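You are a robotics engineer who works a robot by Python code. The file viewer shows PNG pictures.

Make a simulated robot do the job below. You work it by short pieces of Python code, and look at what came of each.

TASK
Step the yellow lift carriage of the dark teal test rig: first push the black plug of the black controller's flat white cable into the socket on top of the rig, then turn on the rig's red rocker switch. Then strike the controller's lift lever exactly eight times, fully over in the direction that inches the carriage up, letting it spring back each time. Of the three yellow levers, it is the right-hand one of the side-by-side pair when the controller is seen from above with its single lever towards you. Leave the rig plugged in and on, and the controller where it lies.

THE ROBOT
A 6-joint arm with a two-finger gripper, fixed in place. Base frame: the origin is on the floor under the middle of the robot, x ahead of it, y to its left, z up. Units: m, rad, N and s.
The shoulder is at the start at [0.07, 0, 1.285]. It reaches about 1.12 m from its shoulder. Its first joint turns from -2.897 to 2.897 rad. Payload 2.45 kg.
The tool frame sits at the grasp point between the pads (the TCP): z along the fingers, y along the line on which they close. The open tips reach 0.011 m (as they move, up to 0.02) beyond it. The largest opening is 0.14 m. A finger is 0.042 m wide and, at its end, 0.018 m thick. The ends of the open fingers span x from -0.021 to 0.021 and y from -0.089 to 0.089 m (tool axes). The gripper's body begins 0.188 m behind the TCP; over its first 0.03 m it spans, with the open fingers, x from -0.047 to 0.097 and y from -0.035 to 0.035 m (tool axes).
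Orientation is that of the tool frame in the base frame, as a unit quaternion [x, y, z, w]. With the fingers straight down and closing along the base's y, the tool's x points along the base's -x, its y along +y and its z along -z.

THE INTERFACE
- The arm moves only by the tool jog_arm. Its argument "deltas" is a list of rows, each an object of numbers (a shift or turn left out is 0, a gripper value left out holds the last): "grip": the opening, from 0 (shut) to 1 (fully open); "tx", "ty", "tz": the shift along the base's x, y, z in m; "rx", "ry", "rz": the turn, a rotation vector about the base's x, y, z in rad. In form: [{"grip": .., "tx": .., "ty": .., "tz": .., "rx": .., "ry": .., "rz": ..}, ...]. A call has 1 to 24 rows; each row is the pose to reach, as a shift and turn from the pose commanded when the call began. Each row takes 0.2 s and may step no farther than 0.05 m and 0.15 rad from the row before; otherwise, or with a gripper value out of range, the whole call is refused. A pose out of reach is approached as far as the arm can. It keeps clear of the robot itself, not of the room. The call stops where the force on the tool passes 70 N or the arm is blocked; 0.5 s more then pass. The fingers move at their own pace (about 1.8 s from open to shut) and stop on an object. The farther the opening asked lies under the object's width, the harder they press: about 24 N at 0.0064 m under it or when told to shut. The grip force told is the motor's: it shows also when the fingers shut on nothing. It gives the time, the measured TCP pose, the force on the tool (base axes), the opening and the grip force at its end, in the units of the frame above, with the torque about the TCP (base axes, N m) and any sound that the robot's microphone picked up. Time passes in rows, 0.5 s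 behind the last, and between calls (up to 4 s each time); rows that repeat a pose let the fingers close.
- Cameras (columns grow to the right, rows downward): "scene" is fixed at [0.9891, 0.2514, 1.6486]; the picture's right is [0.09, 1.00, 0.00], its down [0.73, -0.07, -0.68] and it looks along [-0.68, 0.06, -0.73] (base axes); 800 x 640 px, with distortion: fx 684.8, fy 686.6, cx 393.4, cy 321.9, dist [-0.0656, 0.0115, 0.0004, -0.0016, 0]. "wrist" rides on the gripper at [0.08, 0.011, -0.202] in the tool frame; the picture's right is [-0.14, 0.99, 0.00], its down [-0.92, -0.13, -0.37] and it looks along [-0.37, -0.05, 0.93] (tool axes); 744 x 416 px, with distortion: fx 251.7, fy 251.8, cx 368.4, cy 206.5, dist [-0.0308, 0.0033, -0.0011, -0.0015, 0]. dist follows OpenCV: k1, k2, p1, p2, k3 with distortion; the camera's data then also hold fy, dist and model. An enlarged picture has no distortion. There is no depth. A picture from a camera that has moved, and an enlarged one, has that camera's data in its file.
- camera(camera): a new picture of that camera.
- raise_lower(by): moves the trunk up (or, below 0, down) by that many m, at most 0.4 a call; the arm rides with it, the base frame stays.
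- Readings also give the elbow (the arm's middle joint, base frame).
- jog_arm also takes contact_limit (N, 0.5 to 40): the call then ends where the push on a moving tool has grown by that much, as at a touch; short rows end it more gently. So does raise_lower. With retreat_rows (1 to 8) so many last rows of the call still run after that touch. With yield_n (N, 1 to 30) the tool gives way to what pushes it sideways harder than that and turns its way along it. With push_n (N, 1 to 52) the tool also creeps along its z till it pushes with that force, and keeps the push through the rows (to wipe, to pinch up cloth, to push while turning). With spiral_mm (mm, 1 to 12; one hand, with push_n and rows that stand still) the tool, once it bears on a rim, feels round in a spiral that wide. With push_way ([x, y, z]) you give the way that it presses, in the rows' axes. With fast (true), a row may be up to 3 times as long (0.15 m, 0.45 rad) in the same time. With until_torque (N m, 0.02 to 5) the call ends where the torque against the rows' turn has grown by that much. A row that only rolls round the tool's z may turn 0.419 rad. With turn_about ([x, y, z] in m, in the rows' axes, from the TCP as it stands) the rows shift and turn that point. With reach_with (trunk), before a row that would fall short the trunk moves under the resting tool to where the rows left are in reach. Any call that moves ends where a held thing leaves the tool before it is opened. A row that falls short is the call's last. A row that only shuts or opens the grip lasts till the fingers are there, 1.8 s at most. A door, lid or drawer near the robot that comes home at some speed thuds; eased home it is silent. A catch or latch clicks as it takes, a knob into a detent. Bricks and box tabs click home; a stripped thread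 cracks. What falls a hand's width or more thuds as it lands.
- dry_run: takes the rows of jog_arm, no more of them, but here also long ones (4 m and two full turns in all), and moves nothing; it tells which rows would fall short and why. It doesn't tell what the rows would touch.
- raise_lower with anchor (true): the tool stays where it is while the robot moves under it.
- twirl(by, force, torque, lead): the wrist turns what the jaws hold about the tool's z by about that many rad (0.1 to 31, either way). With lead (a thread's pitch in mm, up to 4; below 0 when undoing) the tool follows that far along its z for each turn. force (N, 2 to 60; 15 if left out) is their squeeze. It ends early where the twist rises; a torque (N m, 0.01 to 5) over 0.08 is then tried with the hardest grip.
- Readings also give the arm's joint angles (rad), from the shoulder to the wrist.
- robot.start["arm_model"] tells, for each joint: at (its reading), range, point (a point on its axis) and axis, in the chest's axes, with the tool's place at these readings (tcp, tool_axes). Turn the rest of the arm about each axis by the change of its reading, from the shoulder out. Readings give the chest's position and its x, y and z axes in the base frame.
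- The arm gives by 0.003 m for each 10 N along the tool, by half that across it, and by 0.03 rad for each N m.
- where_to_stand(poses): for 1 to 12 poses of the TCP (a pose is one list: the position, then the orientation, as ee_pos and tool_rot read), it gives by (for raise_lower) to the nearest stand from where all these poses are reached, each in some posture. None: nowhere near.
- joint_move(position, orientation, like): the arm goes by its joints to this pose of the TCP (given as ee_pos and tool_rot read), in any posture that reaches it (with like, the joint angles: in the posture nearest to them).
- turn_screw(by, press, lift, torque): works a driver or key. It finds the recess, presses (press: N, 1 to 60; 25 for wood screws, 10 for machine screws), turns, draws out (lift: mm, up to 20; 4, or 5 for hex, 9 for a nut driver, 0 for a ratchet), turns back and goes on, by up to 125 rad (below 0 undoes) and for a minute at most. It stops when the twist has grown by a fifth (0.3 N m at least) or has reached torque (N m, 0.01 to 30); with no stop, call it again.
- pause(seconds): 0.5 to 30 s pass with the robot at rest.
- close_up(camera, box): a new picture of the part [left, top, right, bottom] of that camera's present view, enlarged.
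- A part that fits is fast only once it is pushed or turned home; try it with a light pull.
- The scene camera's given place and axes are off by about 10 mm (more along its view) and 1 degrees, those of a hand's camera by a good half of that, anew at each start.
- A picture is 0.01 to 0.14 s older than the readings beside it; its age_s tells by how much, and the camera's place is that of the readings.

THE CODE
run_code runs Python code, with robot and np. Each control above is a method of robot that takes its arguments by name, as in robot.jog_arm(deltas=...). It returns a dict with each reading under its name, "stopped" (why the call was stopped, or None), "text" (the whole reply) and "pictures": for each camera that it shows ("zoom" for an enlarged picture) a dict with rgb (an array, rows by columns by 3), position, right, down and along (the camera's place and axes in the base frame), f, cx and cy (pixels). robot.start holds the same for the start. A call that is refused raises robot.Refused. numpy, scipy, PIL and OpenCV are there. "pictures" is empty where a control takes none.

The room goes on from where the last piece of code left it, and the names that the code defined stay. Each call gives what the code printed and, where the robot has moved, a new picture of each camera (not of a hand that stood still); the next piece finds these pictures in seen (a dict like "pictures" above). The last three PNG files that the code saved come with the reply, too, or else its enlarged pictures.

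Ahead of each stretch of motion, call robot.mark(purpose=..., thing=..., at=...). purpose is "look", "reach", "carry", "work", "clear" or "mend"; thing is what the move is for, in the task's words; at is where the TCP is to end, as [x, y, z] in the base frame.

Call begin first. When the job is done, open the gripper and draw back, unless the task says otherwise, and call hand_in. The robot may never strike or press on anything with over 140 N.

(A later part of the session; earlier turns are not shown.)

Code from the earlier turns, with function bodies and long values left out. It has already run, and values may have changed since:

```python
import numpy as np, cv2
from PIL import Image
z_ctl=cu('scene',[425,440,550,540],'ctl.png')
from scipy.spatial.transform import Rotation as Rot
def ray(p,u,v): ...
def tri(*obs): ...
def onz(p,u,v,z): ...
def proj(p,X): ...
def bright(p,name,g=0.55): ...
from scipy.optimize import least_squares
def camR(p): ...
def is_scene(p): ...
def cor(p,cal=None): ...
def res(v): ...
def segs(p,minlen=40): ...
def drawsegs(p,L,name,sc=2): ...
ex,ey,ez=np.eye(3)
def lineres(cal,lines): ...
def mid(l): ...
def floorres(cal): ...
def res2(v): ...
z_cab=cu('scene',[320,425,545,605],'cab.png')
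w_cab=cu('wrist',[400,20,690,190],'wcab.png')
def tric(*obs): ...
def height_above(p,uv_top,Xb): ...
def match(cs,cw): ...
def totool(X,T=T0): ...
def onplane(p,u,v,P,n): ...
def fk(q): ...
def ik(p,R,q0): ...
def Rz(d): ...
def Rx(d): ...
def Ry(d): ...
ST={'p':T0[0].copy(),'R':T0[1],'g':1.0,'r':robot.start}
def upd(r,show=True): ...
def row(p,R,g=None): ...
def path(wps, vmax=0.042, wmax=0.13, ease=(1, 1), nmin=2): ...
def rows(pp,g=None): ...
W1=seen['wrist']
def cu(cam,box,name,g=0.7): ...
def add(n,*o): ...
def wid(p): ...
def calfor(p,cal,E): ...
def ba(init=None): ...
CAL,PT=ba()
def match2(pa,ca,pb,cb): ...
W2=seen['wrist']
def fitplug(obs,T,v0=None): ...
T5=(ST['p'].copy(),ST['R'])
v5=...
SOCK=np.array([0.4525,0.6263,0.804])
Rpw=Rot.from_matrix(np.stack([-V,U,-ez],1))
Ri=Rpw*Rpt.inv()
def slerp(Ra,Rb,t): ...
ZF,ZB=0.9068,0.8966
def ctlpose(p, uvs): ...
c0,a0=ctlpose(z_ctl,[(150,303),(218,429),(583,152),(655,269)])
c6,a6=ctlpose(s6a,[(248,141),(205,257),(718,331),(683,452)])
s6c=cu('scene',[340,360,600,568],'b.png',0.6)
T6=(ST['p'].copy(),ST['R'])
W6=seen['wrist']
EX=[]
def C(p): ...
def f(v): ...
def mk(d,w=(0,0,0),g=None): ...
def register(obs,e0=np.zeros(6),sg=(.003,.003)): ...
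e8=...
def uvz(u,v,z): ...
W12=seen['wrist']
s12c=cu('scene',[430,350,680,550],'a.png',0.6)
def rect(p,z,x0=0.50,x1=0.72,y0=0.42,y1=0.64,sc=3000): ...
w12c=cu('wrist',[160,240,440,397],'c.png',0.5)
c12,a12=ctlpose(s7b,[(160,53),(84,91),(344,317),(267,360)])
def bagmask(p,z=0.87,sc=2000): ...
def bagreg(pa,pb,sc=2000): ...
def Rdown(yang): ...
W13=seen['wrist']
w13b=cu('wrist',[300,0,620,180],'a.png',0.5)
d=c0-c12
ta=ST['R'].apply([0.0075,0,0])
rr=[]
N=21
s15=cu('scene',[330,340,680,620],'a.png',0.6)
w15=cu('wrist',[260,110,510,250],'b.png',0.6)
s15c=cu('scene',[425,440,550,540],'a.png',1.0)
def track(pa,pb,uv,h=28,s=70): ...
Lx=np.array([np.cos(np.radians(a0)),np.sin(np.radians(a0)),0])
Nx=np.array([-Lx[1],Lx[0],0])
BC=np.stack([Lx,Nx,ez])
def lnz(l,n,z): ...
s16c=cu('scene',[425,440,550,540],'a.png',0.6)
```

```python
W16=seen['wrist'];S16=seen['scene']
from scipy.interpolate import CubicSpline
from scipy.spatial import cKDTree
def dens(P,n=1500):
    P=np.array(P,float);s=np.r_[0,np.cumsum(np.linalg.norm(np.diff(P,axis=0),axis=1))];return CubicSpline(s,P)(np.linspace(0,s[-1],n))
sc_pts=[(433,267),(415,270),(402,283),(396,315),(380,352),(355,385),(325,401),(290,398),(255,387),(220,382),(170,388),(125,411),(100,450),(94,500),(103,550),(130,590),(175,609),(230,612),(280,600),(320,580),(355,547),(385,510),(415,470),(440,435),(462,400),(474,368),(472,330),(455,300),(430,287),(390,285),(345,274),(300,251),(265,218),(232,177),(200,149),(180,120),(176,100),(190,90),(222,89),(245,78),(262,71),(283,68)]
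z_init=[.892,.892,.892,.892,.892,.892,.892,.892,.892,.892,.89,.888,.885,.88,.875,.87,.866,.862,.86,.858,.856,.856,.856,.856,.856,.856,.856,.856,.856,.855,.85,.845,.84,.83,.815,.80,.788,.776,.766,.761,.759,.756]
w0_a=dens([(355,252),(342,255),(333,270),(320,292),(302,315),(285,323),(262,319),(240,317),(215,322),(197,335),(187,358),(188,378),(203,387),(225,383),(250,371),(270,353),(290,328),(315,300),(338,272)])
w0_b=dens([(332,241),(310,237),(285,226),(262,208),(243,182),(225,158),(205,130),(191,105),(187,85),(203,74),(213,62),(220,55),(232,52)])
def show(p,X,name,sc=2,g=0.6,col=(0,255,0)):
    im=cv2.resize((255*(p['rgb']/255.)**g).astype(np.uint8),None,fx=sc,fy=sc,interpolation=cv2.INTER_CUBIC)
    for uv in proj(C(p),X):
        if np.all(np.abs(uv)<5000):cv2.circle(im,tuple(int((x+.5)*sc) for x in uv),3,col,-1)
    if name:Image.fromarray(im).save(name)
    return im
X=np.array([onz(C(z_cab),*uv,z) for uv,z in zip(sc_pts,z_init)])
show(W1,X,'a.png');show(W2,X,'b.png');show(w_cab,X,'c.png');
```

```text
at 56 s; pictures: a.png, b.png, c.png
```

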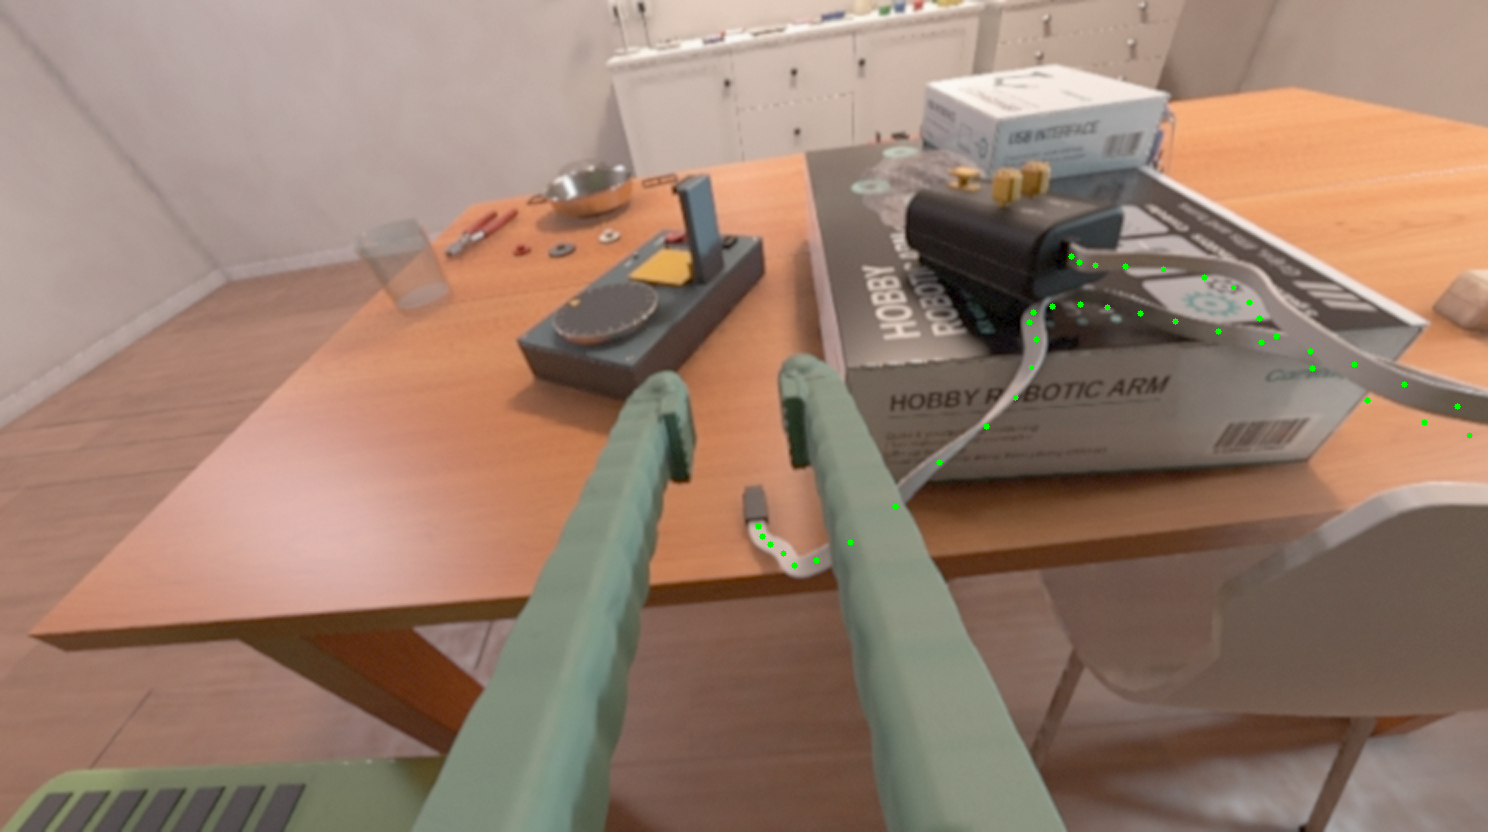

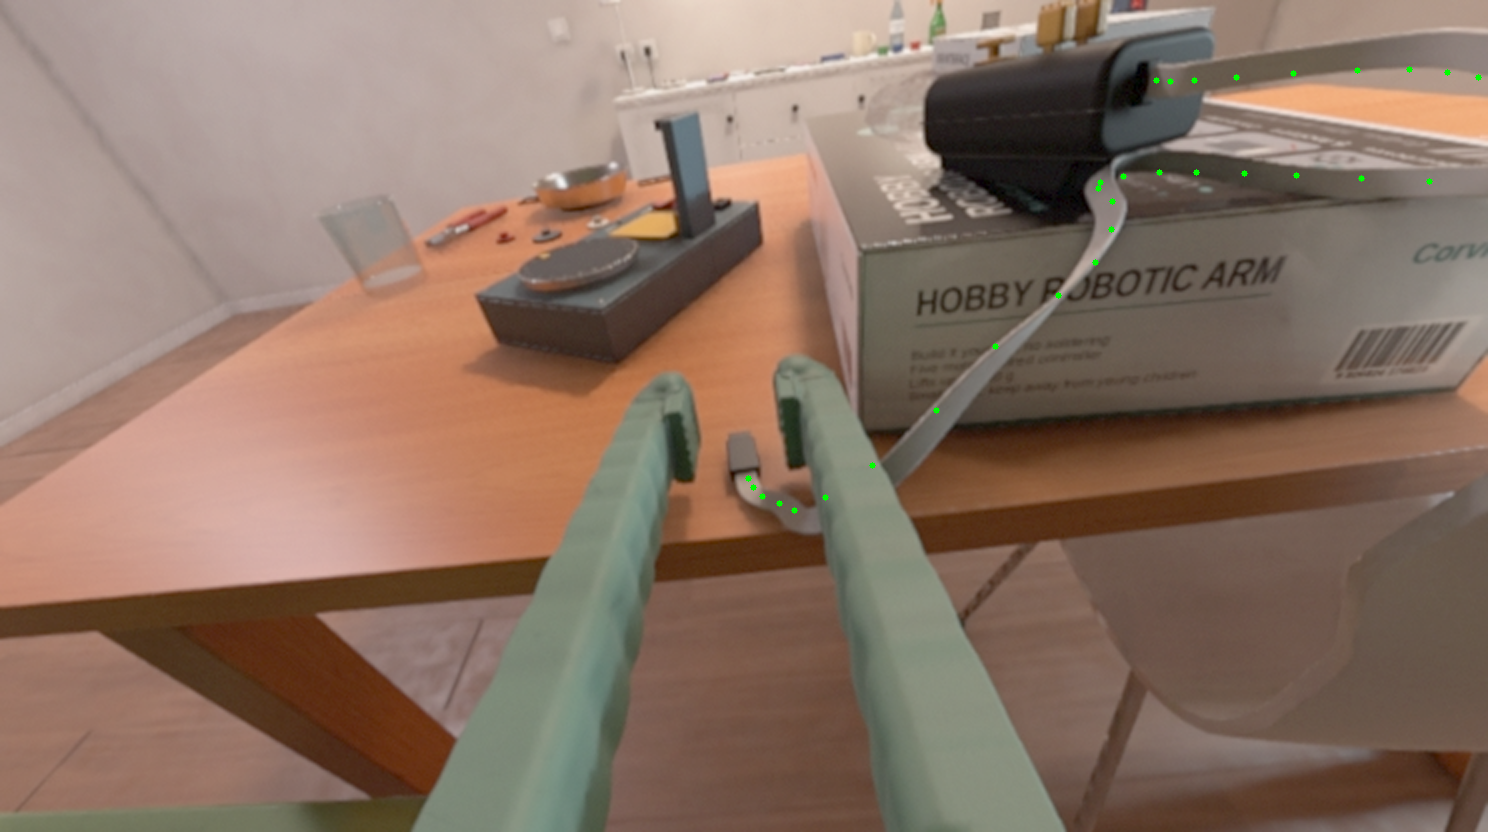

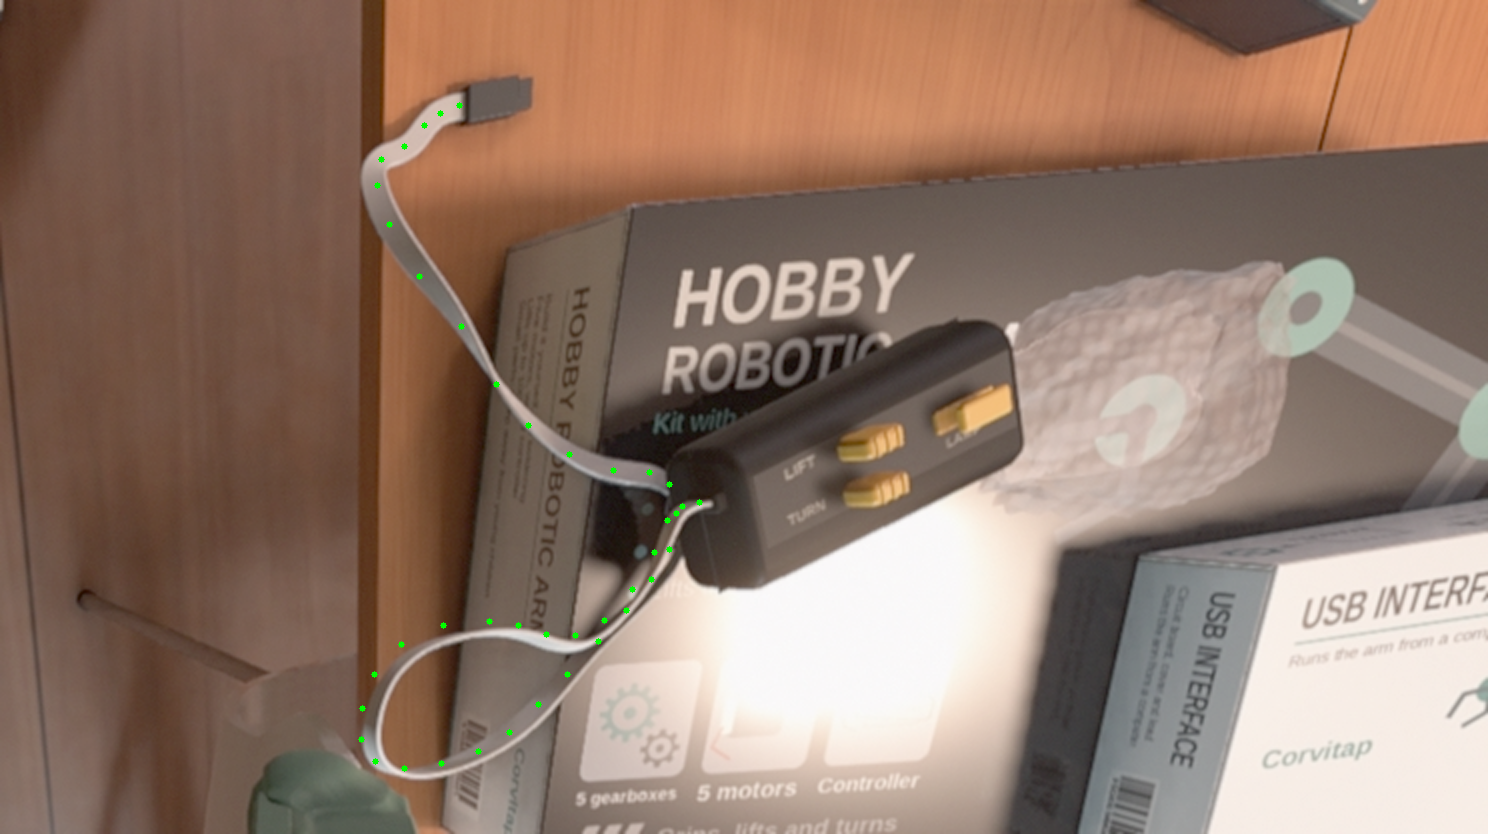

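```python
w1_a=dens([(536,128),(563,131),(590,132),(612,134),(628,141),(640,153),(655,167),(680,183),(710,195),(744,201),(800,206)])
w1_b=dens([(800,208),(744,205),(710,197),(680,186),(650,175),(620,168),(590,161),(570,154),(550,149),(530,149),(518,156),(517,175),(508,197),(494,213),(470,231),(452,246),(425,270),(408,282),(397,281),(390,274),(381,269),(379,262)])
ta_,tb_,tc_,td_=[cKDTree(x) for x in (w0_a,w0_b,w1_a,w1_b)]
qs,qw0,qw1=C(z_cab),C(w_cab),C(W1)
RY=[ray(qs,*uv) for uv in sc_pts];RO=np.array([a for a,b in RY]);RDv=np.array([b for a,b in RY])
def Xz(z):return RO+RDv*((z-RO[:,2])/RDv[:,2])[:,None]
def f(z):
    X=Xz(z);u0=proj(qw0,X);u1=proj(qw1,X)
    r=[ta_.query(u0[:26])[0]/2,tb_.query(u0[28:])[0]/2,tc_.query(u1[:15])[0]/2*(u1[:15,0]<745),td_.query(u1[17:])[0]/2*(u1[17:,0]<745),np.diff(z,2)/0.003,(z-z_init)/0.03]
    return np.concatenate(r)
z0=np.array(z_init);z0[4:16]+=0.012
s=least_squares(f,z0,x_scale=0.002,diff_step=1e-3);X0=Xz(s.x);print(s.x,s.cost)
D=dens(X0,3000);sl=np.r_[0,np.cumsum(np.linalg.norm(np.diff(D,axis=0),axis=1))];print(sl[-1])
NS=32;P0=np.stack([np.interp(np.linspace(0,sl[-1],NS+1),sl,D[:,i]) for i in range(3)],1);SEG=np.diff(P0,axis=0);DL=sl[-1]/NS
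plug0=(np.array([0.4610,0.3151,0.7565]),Rz(1.2)*Rot.from_matrix(np.stack([ez,ex,ey],1)))
def skew(v):
    S=np.zeros(v.shape[:-1]+(3,3));S[...,0,1]=-v[...,2];S[...,0,2]=v[...,1];S[...,1,0]=v[...,2];S[...,1,2]=-v[...,0];S[...,2,0]=-v[...,1];S[...,2,1]=v[...,0];return S
def chain(th,ctl):
    Rb=Rz(ctl[2]).as_matrix();p=c0+[ctl[0],ctl[1],0]+Rb@(P0[0]-c0)
    Q=Rot.from_rotvec(th).as_matrix();Rs=np.empty((NS+2,3,3));Rs[0]=Rb
    for i in range(NS+1):Rs[i+1]=Rs[i]@Q[i]
    P=np.vstack([p,p+np.cumsum(np.einsum('nij,nj->ni',Rs[1:NS+1],SEG),0)])
    return P,Rs
def relax(th,ctl,plug,wg=0.,it=60,step=0.25,kc=3e4):
    # units: EI=1; wg = weight per length / EI
    Rt=plug[1]*plug0[1].inv();pt=plug[0]+Rt.apply(P0[-1]-plug0[0]);k=1/DL
    for _ in range(it):
        P,Rs=chain(th,ctl);Fx=np.zeros((NS+1,3));Fx[:,2]=-wg*DL
        bx=(P[:,0]-0.519)*0.997-(P[:,1]-0.327)*0.076;by=(P[:,0]-0.519)*0.076+(P[:,1]-0.327)*0.997
        pen=np.stack([bx+.002,by+.002,0.854-P[:,2]],1);m=pen.min(1);j=pen.argmin(1)
        act=np.nonzero(m>0)[0];Nn=np.array([[-.997,.076,0],[-.076,-.997,0],[0,0,1]])
        Fx[act]+=kc*m[act,None]*Nn[j[act]]
        Fs=np.cumsum(Fx[::-1],0)[::-1];Ms=np.cumsum(np.cross(P,Fx)[::-1],0)[::-1]-np.cross(P,Fs)
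        tw=np.einsum('nij,nj->ni',Rs[:-1],th);g=(Ms-k*tw).ravel()
        J=np.vstack([np.hstack(list(-skew(P[-1]-P))),np.tile(np.eye(3),NS+1)])
        e=np.r_[pt-P[-1],(Rt*Rot.from_matrix(Rs[-1]).inv()).as_rotvec()]
        H=np.eye(3*NS+3)*k/step
        for a in act:
            jr=np.cross(P[a]-P,Nn[j[a]]);jr[a:]=0;jr=jr.ravel();H+=kc*np.outer(jr,jr)
        sol=np.linalg.solve(np.block([[H,-J.T],[J,np.zeros((6,6))]]),np.r_[g,e]);dw=sol[:-6].reshape(-1,3);lam=sol[-6:]
        dl=np.einsum('nji,nj->ni',Rs[:-1],dw)
        th=(Rot.from_rotvec(dl)*Rot.from_rotvec(th)).as_rotvec()
        if np.abs(dw).max()<2e-5:break
    cc=c0+[ctl[0],ctl[1],0]+Rz(ctl[2]).apply(0.002*Lx);cc[2]=0.85
    F=lam[:3]+Fx.sum(0);M=lam[3:]+np.cross(P[-1]-cc,lam[:3])+np.cross(P-cc,Fx).sum(0)
    return th,P,F,M
Rpt5=Rot.from_rotvec(v5[3:])
def plugof(p,R):return (np.array(p)+R.apply(v5[:3]),R*Rpt5)
plugS=(SOCK+[0,0,0.011],Rpw)
k6=np.r_[(c6-c0)[:2],a6-a0];k12=np.r_[(c12-c0)[:2],a12-a0];k0=np.zeros(3);k16=np.array([-0.004,0.003,-22.])
hist=[(k0,plug0),(k0,plugof(*T5)),(k0,plugof([0.459,0.306,0.83],slerp(T5[1],Ri,.04))),(k0,plugof([0.468,0.37,0.912],slerp(T5[1],Ri,.31))),(k6*.4,plugof([0.478,0.48,0.936],slerp(T5[1],Ri,.64))),(k6,plugof(*T6)),(k12,plugS),(k0,plugS),(k16,plugS)]
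def run(hist,wg,th=None,n=12):
    th=np.zeros((NS+1,3)) if th is None else th;out=[]
    for (ka,pa),(kb,pb) in zip(hist[:-1],hist[1:]):
        for t in np.arange(1,n+1)/n:
            th,P,F,M=relax(th,ka+(kb-ka)*t,(pa[0]+(pb[0]-pa[0])*t,slerp(pa[1],pb[1],t)),wg,it=8 if t<1 else 150)
        out.append((th,P,F,M))
    return out
import time;t=time.time()
out=run(hist,0.)
for o in out:print(o[2].round(1),o[3].round(2))
print(time.time()-t)
Image.fromarray(np.hstack([show(s6c,out[4][1],None,1),show(s12c,out[5][1],None,1)])).save('a.png')
Image.fromarray(np.hstack([show(s15,out[6][1],None,1),show(S16,out[7][1],None,1)])).save('b.png')
Image.fromarray(np.vstack([np.hstack([show(W6,out[4][1],None,1),show(W12,out[5][1],None,1)]),np.hstack([show(W13,out[5][1],None,1),show(W16,out[7][1],None,1)])])).save('c.png')
```

```text
[0.8921 0.8938 0.8948 0.8944 0.8949 0.8962 0.8971 0.898  0.8987 0.8984 0.8971 0.8954 0.8933 0.8895 0.8833 0.8757 0.8686 0.8624 0.8592 0.8578 0.8567
 0.8557 0.8556 0.8567 0.8579 0.8593 0.8604 0.8608 0.8596 0.8552 0.8493 0.8416 0.8325 0.8219 0.8103 0.7981 0.7865 0.777  0.7685 0.7622 0.7577 0.7543] 18.75326532984248
0.6415864003725388
[-0.5 -1.9 -0.4] [0.39 0.01 0.08]
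[12.5  0.9 13.7] [-1.24  0.1   1.58]
[17.3 25.3 32.8] [-4.49 -0.01  2.96]
[11.3 85.3 54.2] [-10.47   0.51   4.1 ]
[ 29.  150.8  68.8] [-17.6    5.41   0.39]
[ 71.4 107.6  55. ] [ -4.06   9.46 -10.87]
[-37.6 261.8 131. ] [-16.18   5.1  -13.21]
[-10.5 234.7 101.2] [-12.66   7.36 -18.27]
0.41094279289245605
at 56 s; pictures: a.png, b.png, c.png
```

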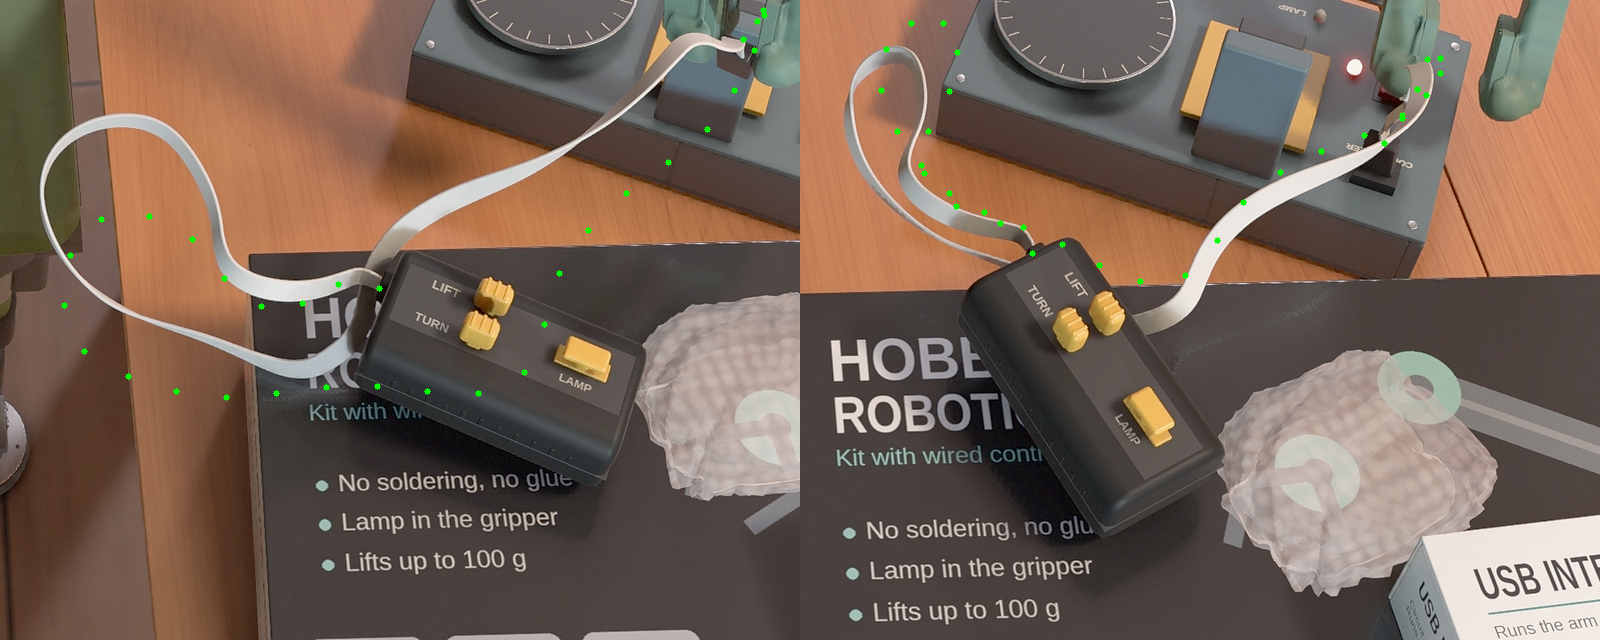

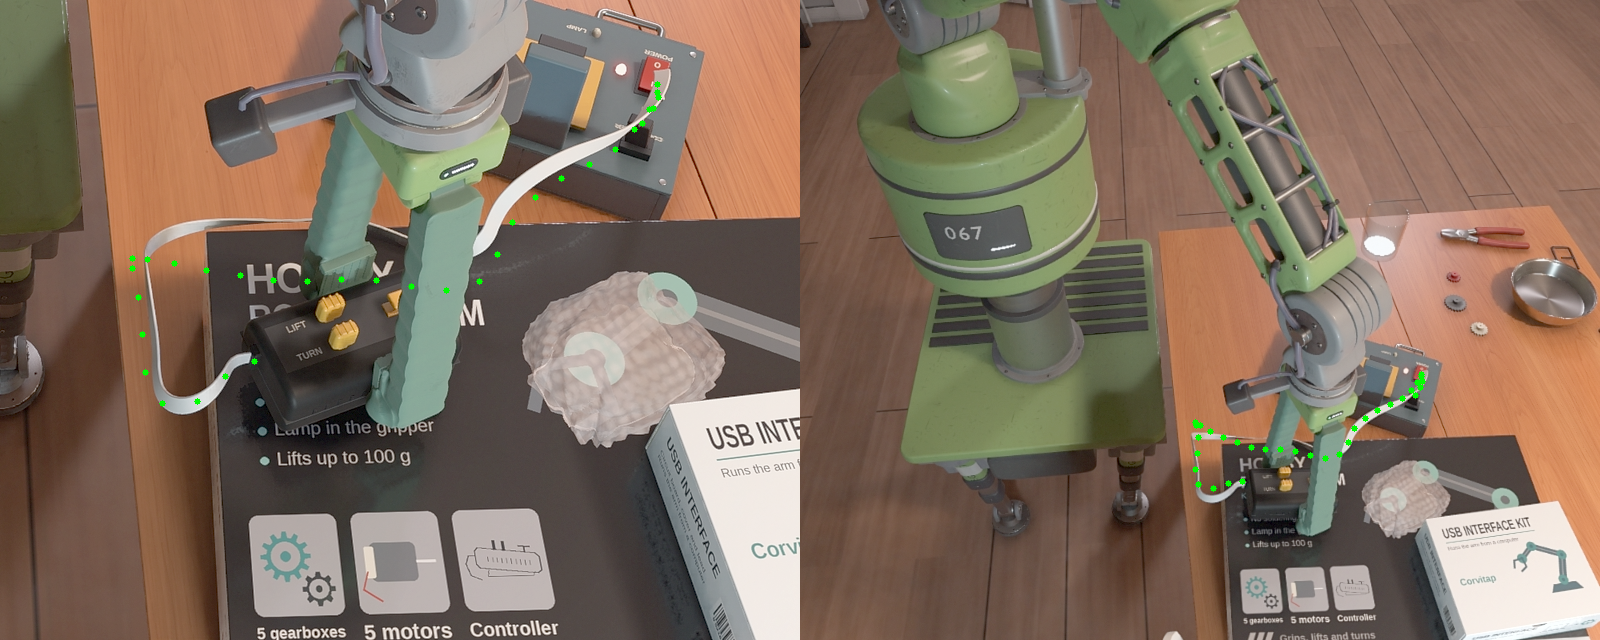

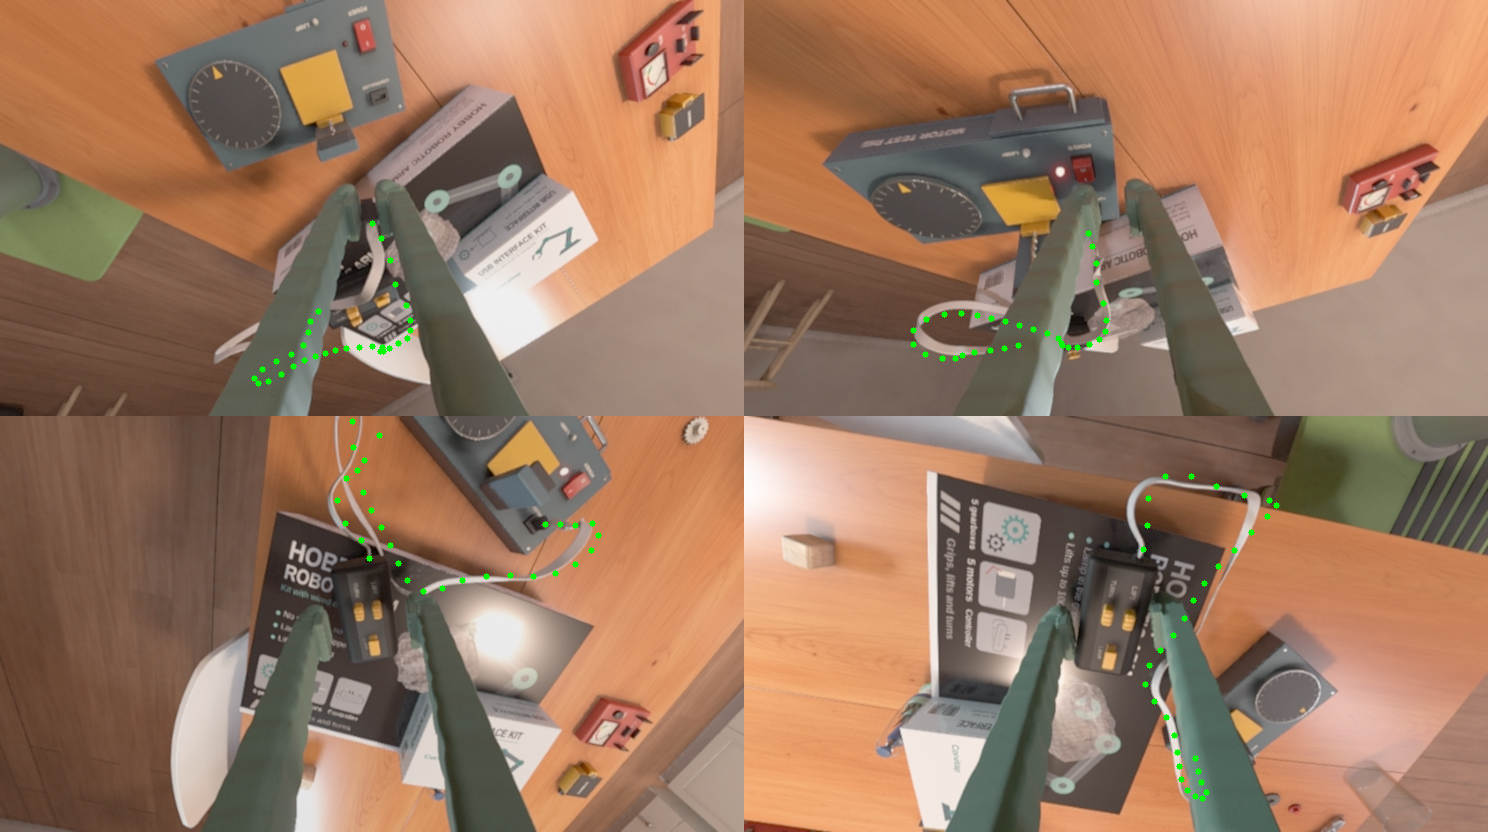

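```python
def demand(F,M,rho=0.045):return np.hypot(np.linalg.norm(F[:2]),M[2]/rho)
print('limit seen',demand(*out[5][2:]),'k0',demand(*out[6][2:]))
def goto(th,ka,kb,wg=0.,n=8,plug=None):
    for t in np.arange(1,n+1)/n:th,P,F,M=relax(th,ka+(kb-ka)*t,plugS if plug is None else plug,wg,it=8 if t<1 else 150)
    return th,P,F,M
for an in [-25,0,12,24]:
    for dxy in [(0,0),(-.04,0),(-.028,.028),(0,.04),(.028,.028),(.04,0),(0,-.04),(-.028,-.028)]:
        th,P,F,M=goto(out[6][0],k0,np.r_[dxy,an]);print(an,dxy,F.round(0),M.round(1),round(demand(F,M)))
s16=cu('scene',[370,350,660,582],'a.png',0.6)
w16b=cu('wrist',[250,40,744,400],'b.png',0.6)
```

```text
limit seen 273.9201042476907 k0 395.1453565304498
-25 (0, 0) [ -6. 234.  99.] [-12.2   7.6 -18.9] 481
-25 (-0.04, 0) [-20. 220.  88.] [ -6.    5.8 -15.5] 409
-25 (-0.028, 0.028) [-17. 203.  85.] [ -9.4   6.3 -15.8] 405
-25 (0, 0.04) [  0. 215.  98.] [-15.3   7.2 -15.1] 400
-25 (0.028, 0.028) [-13. 219.  89.] [-12.8   7.2 -18.3] 463
-25 (0.04, 0) [-23. 240.  85.] [-10.8   7.  -21.7] 539
-25 (0, -0.04) [ -7. 269. 109.] [-10.6   7.8 -21.7] 551
-25 (-0.028, -0.028) [-20. 248.  99.] [ -6.6   6.4 -18.6] 482
0 (0, 0) [-38. 262. 131.] [-16.2   5.1 -13.2] 395
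0 (-0.04, 0) [-15. 268. 155.] [-19.7   4.3  -9.3] 339
0 (-0.028, 0.028) [-31. 262. 144.] [-21.7   2.   -8.7] 327
0 (0, 0.04) [-38. 245. 121.] [-18.9   3.3 -11.2] 350
0 (0.028, 0.028) [-52. 247. 114.] [-15.7   4.5 -14.5] 409
0 (0.04, 0) [-64. 269. 118.] [-13.1   5.5 -16.8] 465
0 (0, -0.04) [-41. 294. 153.] [-12.6   6.8 -14.1] 431
0 (-0.028, -0.028) [-19. 280. 159.] [-15.7   6.2 -11.5] 380
12 (0, 0) [-52. 271. 151.] [-16.9   3.8  -9.1] 342
12 (-0.04, 0) [-39. 280. 189.] [-22.4   0.2  -4.6] 301
12 (-0.028, 0.028) [-49. 273. 149.] [-23.   -0.6  -5.3] 302
12 (0, 0.04) [-59. 255. 136.] [-20.3   0.6  -8. ] 317
12 (0.028, 0.028) [-72. 255. 132.] [-16.8   2.8 -11.2] 363
12 (0.04, 0) [-84. 274. 145.] [-14.3   4.3 -12.8] 404
12 (0, -0.04) [-61. 282. 192.] [-12.8   5.6  -7.7] 336
12 (-0.028, -0.028) [-36. 277. 199.] [-16.4   4.1  -5.7] 307
24 (0, 0) [-70. 269. 180.] [-17.8   1.4  -4.4] 295
24 (-0.04, 0) [-255.  226.  170.] [-19.5 -18.7  -5.6] 363
24 (-0.028, 0.028) [-95. 157.  27.] [-5.4 -4.  17. ] 420
24 (0, 0.04) [-85. 264. 154.] [-21.8  -3.1  -4. ] 291
24 (0.028, 0.028) [-92. 257. 155.] [-17.9   0.4  -7.3] 317
24 (0.04, 0) [-102.  271.  177.] [-15.1   2.6  -7.8] 338
24 (0, -0.04) [-85. 254. 223.] [-13.3   2.8  -2.6] 274
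24 (-0.028, -0.028) [-60. 261. 229.] [-17.4   0.4  -0.8] 268
at 56 s; pictures: a.png, b.png
```

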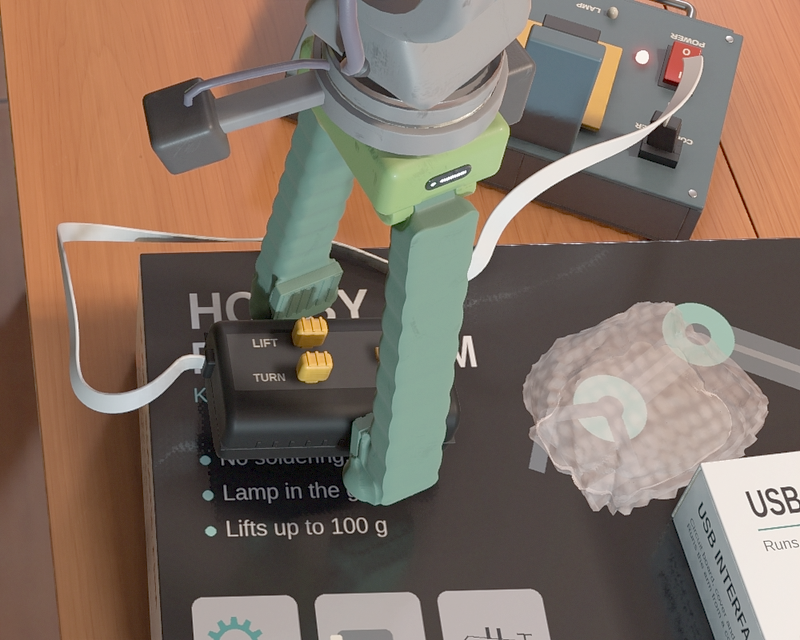

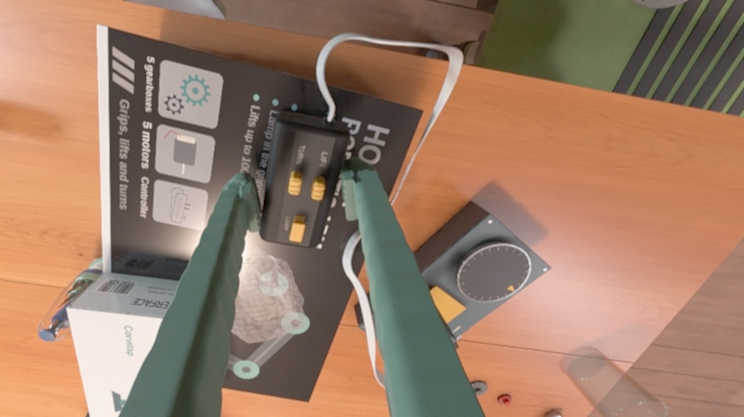

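```python
W15=dict(W16);[W15.__setitem__(k,w15[k]) for k in('position','right','down','along')]
EX.append((W12['position'],e8))
e16=register([(W16,(481,132),PT['box corner']),(W16,(318,369),PT['circle2']),(W16,(363.5,328),PT['circle1']),(W16,(588,276),PT['rig s3']),(W16,(541,231),PT['rig s4'])]);EX.append((W16['position'],e16));EX.append((W15['position'],e16))
OB={12:[(s12c,[(220,234),(180,226),(140,210),(112,182),(106,160),(118,120),(119,80),(100,52),(75,60),(52,90),(50,130),(75,185),(120,228),(170,252),(208,263),(340,324),(365,317),(388,297),(400,265),(430,218),(490,183),(550,160),(600,128),(622,90),(620,66)]),
(w13b,[(150,305),(115,280),(85,245),(73,205),(85,165),(110,130),(130,80),(139,20),(90,5),(87,60),(93,120),(110,185),(140,245),(170,290),(187,325),(210,385),(240,408),(280,405),(320,388),(400,380),(500,377),(560,360),(610,325),(645,285),(648,255),(600,262)]),
(w12c,[(280,183),(200,170),(130,168),(80,188),(50,220),(50,255),(85,277),(140,287),(230,287),(430,255),(470,255),(510,240),(535,205),(532,165),(517,120),(517,80)])],
15:[(s15,[(232,365),(215,388),(195,403),(170,404),(156,380),(152,330),(149,280),(152,245),(175,230),(230,222),(305,219),(380,228),(408,240),(478,248),(492,222),(515,188),(560,162),(610,140),(645,110),(662,80)]),
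(W15,[(366,112),(355,95),(356,75),(375,63),(420,69),(460,76),(480,87),(487,110),(483,140),(468,180),(450,220),(417,250),(410,270),(420,295),(430,335),(435,365),(441,377)])],
16:[(s16,[(185,363),(165,380),(140,400),(110,404),(82,390),(73,350),(68,290),(61,245),(66,230),(110,233),(180,238),(260,239),(335,243),(388,265),(472,270),(487,240),(505,205),(550,172),(610,148),(660,120),(688,85),(693,60)]),
(w16b,[(331,103),(321,78),(326,50),(345,37),(390,43),(440,47),(456,55),(448,85),(435,120),(410,165),(392,203),(357,235),(347,260),(358,290),(370,335),(376,372),(385,385)])]}
A_=onz(C(s16c),181,210,ZF);B_=onz(C(s16c),200,342,ZF);D_=onz(C(s16c),520,339,0.8998)
an16=np.degrees(np.arctan2(*(D_-B_)[[1,0]]));c16=(A_+B_)/2+0.0478*np.array([np.cos(np.radians(an16)),np.sin(np.radians(an16)),0])
k16=np.r_[(c16-c0)[:2],an16-a0];print(k16)
TAN=np.vstack([SEG,SEG[-1]]);TAN/=np.linalg.norm(TAN,axis=1)[:,None]
def sdbox(q,c,h,r):
    d=np.abs(q-c)-(h-r);o=np.maximum(d,0);no=np.linalg.norm(o,axis=1);sd=no+np.minimum(d.max(1),0)-r
    n=np.where(no[:,None]>1e-9,o/np.maximum(no,1e-9)[:,None],np.eye(3)[d.argmax(1)])*np.sign(q-c);return sd,n
RBX=Rz(-4.35).as_matrix()
def relax(th,ctl,plug,par,it=60,step=0.3,kc=4e4,body=True,tol=2e-5):
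    wg=par['wg'];th0=par['th0'];kt=par['kt']
    Rt=plug[1]*plug0[1].inv();pt=plug[0]+Rt.apply(P0[-1]-plug0[0]);kk=par['k']/DL
    Rc_=Rz(a0+ctl[2]).as_matrix();oc=np.r_[c0[:2]+ctl[:2],0.85];Rtl=Ry(6.2).as_matrix()
    for _ in range(it):
        P,Rs=chain(th,ctl);Fx=np.zeros((NS+1,3));Fx[:,2]=-wg*DL;cons=[];Fb=np.zeros((NS+1,3))
        sd,n=sdbox((P-[0.519,0.327,0.85])@RBX,np.array([.145,.2,-.05]),np.array([.145,.2,.05]),0);n=n@RBX.T
        for a in np.nonzero(sd<0.005)[0]:cons.append((a,n[a]));Fx[a]+=kc*(0.005-sd[a])*n[a]
        if body:
            for Rr,c,h,rr_ in [(Rc_@Rtl,np.array([-.003,0,.031]),np.array([.054,.0285,.020]),.004),(Rc_,np.array([.003,0,.0]),np.array([.041,.019,.02]),.001)]:
                sd,n=sdbox((P-oc)@Rr,c,h,rr_);n=n@Rr.T
                for a in np.nonzero(sd<0.004)[0]:
                    if a>2:cons.append((a,n[a]));ff=kc*(0.004-sd[a])*n[a];Fx[a]+=ff;Fb[a]+=ff
        Fs=np.cumsum(Fx[::-1],0)[::-1];Ms=np.cumsum(np.cross(P,Fx)[::-1],0)[::-1]-np.cross(P,Fs)
        q=th-th0;tq=kk[:,None]*(q+(kt-1)*(q*TAN).sum(1)[:,None]*TAN)
        g=(Ms-np.einsum('nij,nj->ni',Rs[:-1],tq)).ravel()
        J=np.vstack([np.hstack(list(-skew(P[-1]-P))),np.tile(np.eye(3),NS+1)])
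        e=np.r_[pt-P[-1],(Rt*Rot.from_matrix(Rs[-1]).inv()).as_rotvec()]
        H=np.diag(np.repeat(kk,3))*max(1,kt)/step
        for a,nn in cons:
            jr=np.cross(P[a]-P,nn);jr[a:]=0;jr=jr.ravel();H+=kc*np.outer(jr,jr)
        sol=np.linalg.solve(np.block([[H,-J.T],[J,np.zeros((6,6))]]),np.r_[g,e]);dw=sol[:-6].reshape(-1,3);lam=sol[-6:]
        th=(Rot.from_rotvec(np.einsum('nji,nj->ni',Rs[:-1],dw))*Rot.from_rotvec(th)).as_rotvec()
        if np.abs(dw).max()<tol:break
    cc=oc+Rc_@[0.003,0,0];Fe=Fx-Fb
    F=lam[:3]+Fe.sum(0);M=lam[3:]+np.cross(P[-1]-cc,lam[:3])+np.cross(P-cc,Fe).sum(0)
    return th,P,F,M
def mkpar(v):
    wg=v[0]*100;kt=np.exp(v[1]);k=np.ones(NS+1);k[0]=np.exp(v[2]);k[-1]=np.exp(v[3])
    Fx=np.zeros((NS+1,3));Fx[:,2]=-wg*DL*v[4];Fx[-1]+=v[5:8]*30+[0,0,wg*0.11*v[4]];Fx[15,2]+=wg*0.25*v[4]+v[8]*30;Fx[20,2]+=wg*0.12*v[4]
    Fs=np.cumsum(Fx[::-1],0)[::-1];Ms=np.cumsum(np.cross(P0,Fx)[::-1],0)[::-1]-np.cross(P0,Fs)+v[9:12]*2
    return dict(wg=wg,kt=kt,k=k,th0=-Ms*DL/k[:,None])
KS={12:k12,15:np.array([0,-.001,0]),16:k16};TH0={12:out[5][0],15:out[6][0],16:out[7][0]}
OBC={k:[(C(p),np.array(L,float)) for p,L in v] for k,v in OB.items()}
def fres(v,ret=False):
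    par=mkpar(v);r=[];O={}
    for k in KS:
        O[k]=relax(TH0[k],KS[k],plugS,par,it=120,step=0.5,tol=1e-6);Pd=dens(O[k][1],1500)
        for q,L in OBC[k]:
            d,i=cKDTree(proj(q,Pd)).query(L);r.append(d/q['f']*np.linalg.norm(Pd[i]-q['position'],axis=1)/0.003)
    if ret:return O,np.concatenate(r)
    return np.r_[np.concatenate(r),v[1:4]*2,(v[4]-.5)*2,v[5:]*2]
t=time.time()
s=least_squares(fres,np.r_[2,0,0,0,0.5,np.zeros(7)]+1e-3,diff_step=None,jac=lambda v:np.stack([(fres(v+0.02*e)-f0)/0.02 for f0 in [fres(v)] for e in np.eye(12)],1),max_nfev=14)
print(s.x,time.time()-t);PAR=mkpar(s.x);O,rs=fres(s.x,True);print('rms mm',3*np.sqrt((rs**2).mean()))
for k in O:print(k,O[k][2].round(0),O[k][3].round(1),demand(*O[k][2:]))
print(O[16][1][::2])
Image.fromarray(np.hstack([show(s12c,O[12][1],None,1),show(s16,O[16][1],None,1)])).save('a.png')
Image.fromarray(np.hstack([show(w13b,O[12][1],None,1),show(w16b,O[16][1],None,1)])).save('b.png')
```

```text
E [-0.0002 -0.0026  0.0001 -0.0003  0.0005  0.0019] [-0.1 -1.6  0.6  0.2  0.3 -1.   0.1 -0.1 -0.8  2.9 -0.1 -0.9  0.  -0.1  0.2  0.6]
[ -0.0022   0.0064 -19.6311]
[ 0.9126 -0.0497 -0.7584 -0.3988 -0.0656  0.1349  0.0165 -0.2104  0.0411 -1.0671 -0.1839 -0.2977] 25.112950325012207
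rms mm 7.038527669576869
12 [52. 90. 15.] [-3.1  5.7 -7.5] 196.97720787400604
15 [-35. 207. 117.] [-12.1   7.9  -8. ] 275.32765386189834
16 [-14. 202.  85.] [-11.2   8.2 -12.9] 350.7538052466338
[[0.6042 0.3442 0.8921]
 [0.6041 0.3094 0.8794]
 [0.5775 0.2867 0.8766]
 [0.5418 0.2837 0.8932]
 [0.5097 0.2828 0.875 ]
 [0.501  0.3093 0.8488]
 [0.5104 0.3478 0.8462]
 [0.5236 0.3849 0.8522]
 [0.5354 0.4227 0.8574]
 [0.5507 0.4595 0.855 ]
 [0.5511 0.4888 0.8769]
 [0.5335 0.5157 0.8997]
 [0.5202 0.5527 0.9063]
 [0.5005 0.5872 0.9069]
 [0.4714 0.6128 0.8982]
 [0.457  0.6223 0.866 ]
 [0.4535 0.6235 0.8269]]
at 56 s; pictures: a.png, b.png
```

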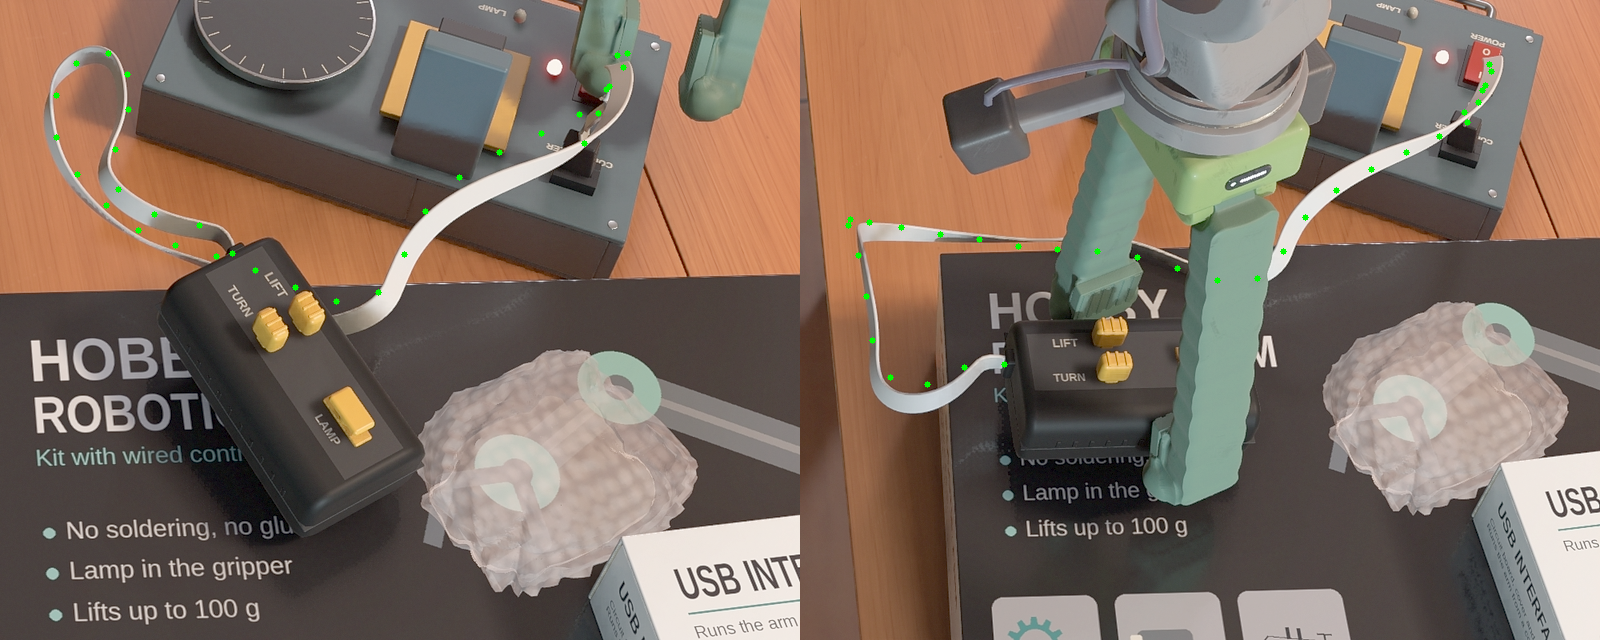

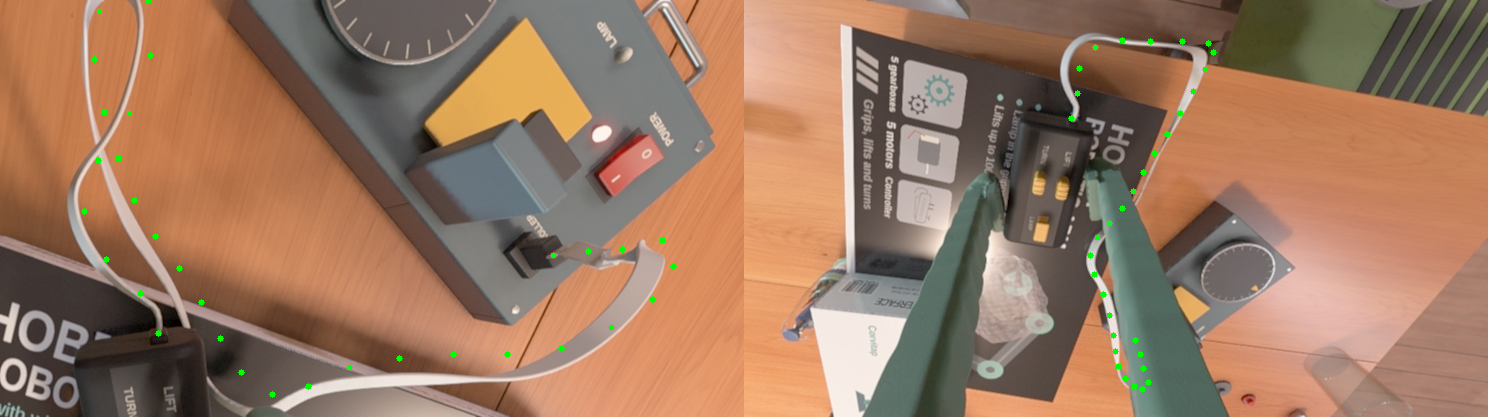

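```python
PAR0=dict(wg=60.,kt=1.,k=np.ones(NS+1),th0=np.zeros((NS+1,3)))
def energy(th,P,par):return 0.5*((par['k']/DL)[:,None]*(th-par['th0'])**2).sum()+par['wg']*DL*(P[:,2]-0.85).sum()
rng=np.random.default_rng(0)
import itertools
def topview(items,name,cols=4):
    ims=[]
    for P,ctl,txt in items:
        im=np.full((400,480,3),255,np.uint8);px=lambda X:(int((X[1]-0.15)*900),int((X[0]-0.35)*900))
        bxp=[np.array([.519,.327,0])+RBX@np.array([a,b,0]) for a,b in[(0,0),(.29,0),(.29,.4),(0,.4)]]
        cv2.polylines(im,[np.array([px(x) for x in bxp])],True,(120,120,120),1)
        cp=[c0+[ctl[0],ctl[1],0]+Rz(a0+ctl[2]).apply([a,b,0]) for a,b in[(-.054,-.028),(.054,-.028),(.054,.028),(-.054,.028)]]
        cv2.polylines(im,[np.array([px(x) for x in cp])],True,(0,0,0),2);cv2.circle(im,px([.633,.545]),45,(200,150,150),1);cv2.circle(im,px([.435,.562]),18,(0,120,120),1)
        for a,b in zip(P[:-1],P[1:]):
            h=float(np.clip((a[2]-0.80)/0.15,0,1));cv2.line(im,px(a),px(b),(255*h,200*(1-abs(2*h-1)),255*(1-h)),3)
        for i,tx in enumerate(txt.split('\n')):cv2.putText(im,tx,(5,15+16*i),0,0.45,(0,0,0),1)
        ims.append(im)
    while len(ims)%cols:ims.append(np.full((400,480,3),255,np.uint8))
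    Image.fromarray(np.vstack([np.hstack(ims[i:i+cols]) for i in range(0,len(ims),cols)])).save(name)
t=time.time();FOUND={}
for nm,par in [('a',PAR),('b',PAR0)]:
    found=[];kk_=np.array([0,0.02,0.])
    for trial in range(60):
        th=np.zeros((NS+1,3))+rng.normal(0,0.08,3)+np.outer(np.linspace(-1,1,NS+1),rng.normal(0,0.15,3))
        P,Rs=chain(th,kk_);Re=Rot.from_matrix(Rs[-1]);pa=(P[-1]-Re.apply(P0[-1]-plug0[0]),Re*plug0[1])
        try:
            for tt in np.arange(1,21)/20:th,P,F,M=relax(th,kk_,(pa[0]+(plugS[0]-pa[0])*tt+[0,0,0.15*np.sin(np.pi*tt)],slerp(pa[1],plugS[1],tt)),par,it=3,step=0.1)
            th,P,F,M=relax(th,kk_,plugS,par,it=300,step=0.4)
        except Exception as e:continue
        if all(np.abs(P-f_[1]).max()>0.015 for f_ in found):found.append((th,P,F,M,energy(th,P,par)))
    found.sort(key=lambda f_:f_[4]);FOUND[nm]=found
    topview([(f_[1],kk_,'E %.1f dem %.0f\nF %s M %s'%(f_[4],demand(f_[2],f_[3]),f_[2].round(0),f_[3].round(1))) for f_ in found[:8]],nm+'.png')
print(time.time()-t)
```

```text
10.32787299156189
at 56 s; pictures: a.png, b.png
```

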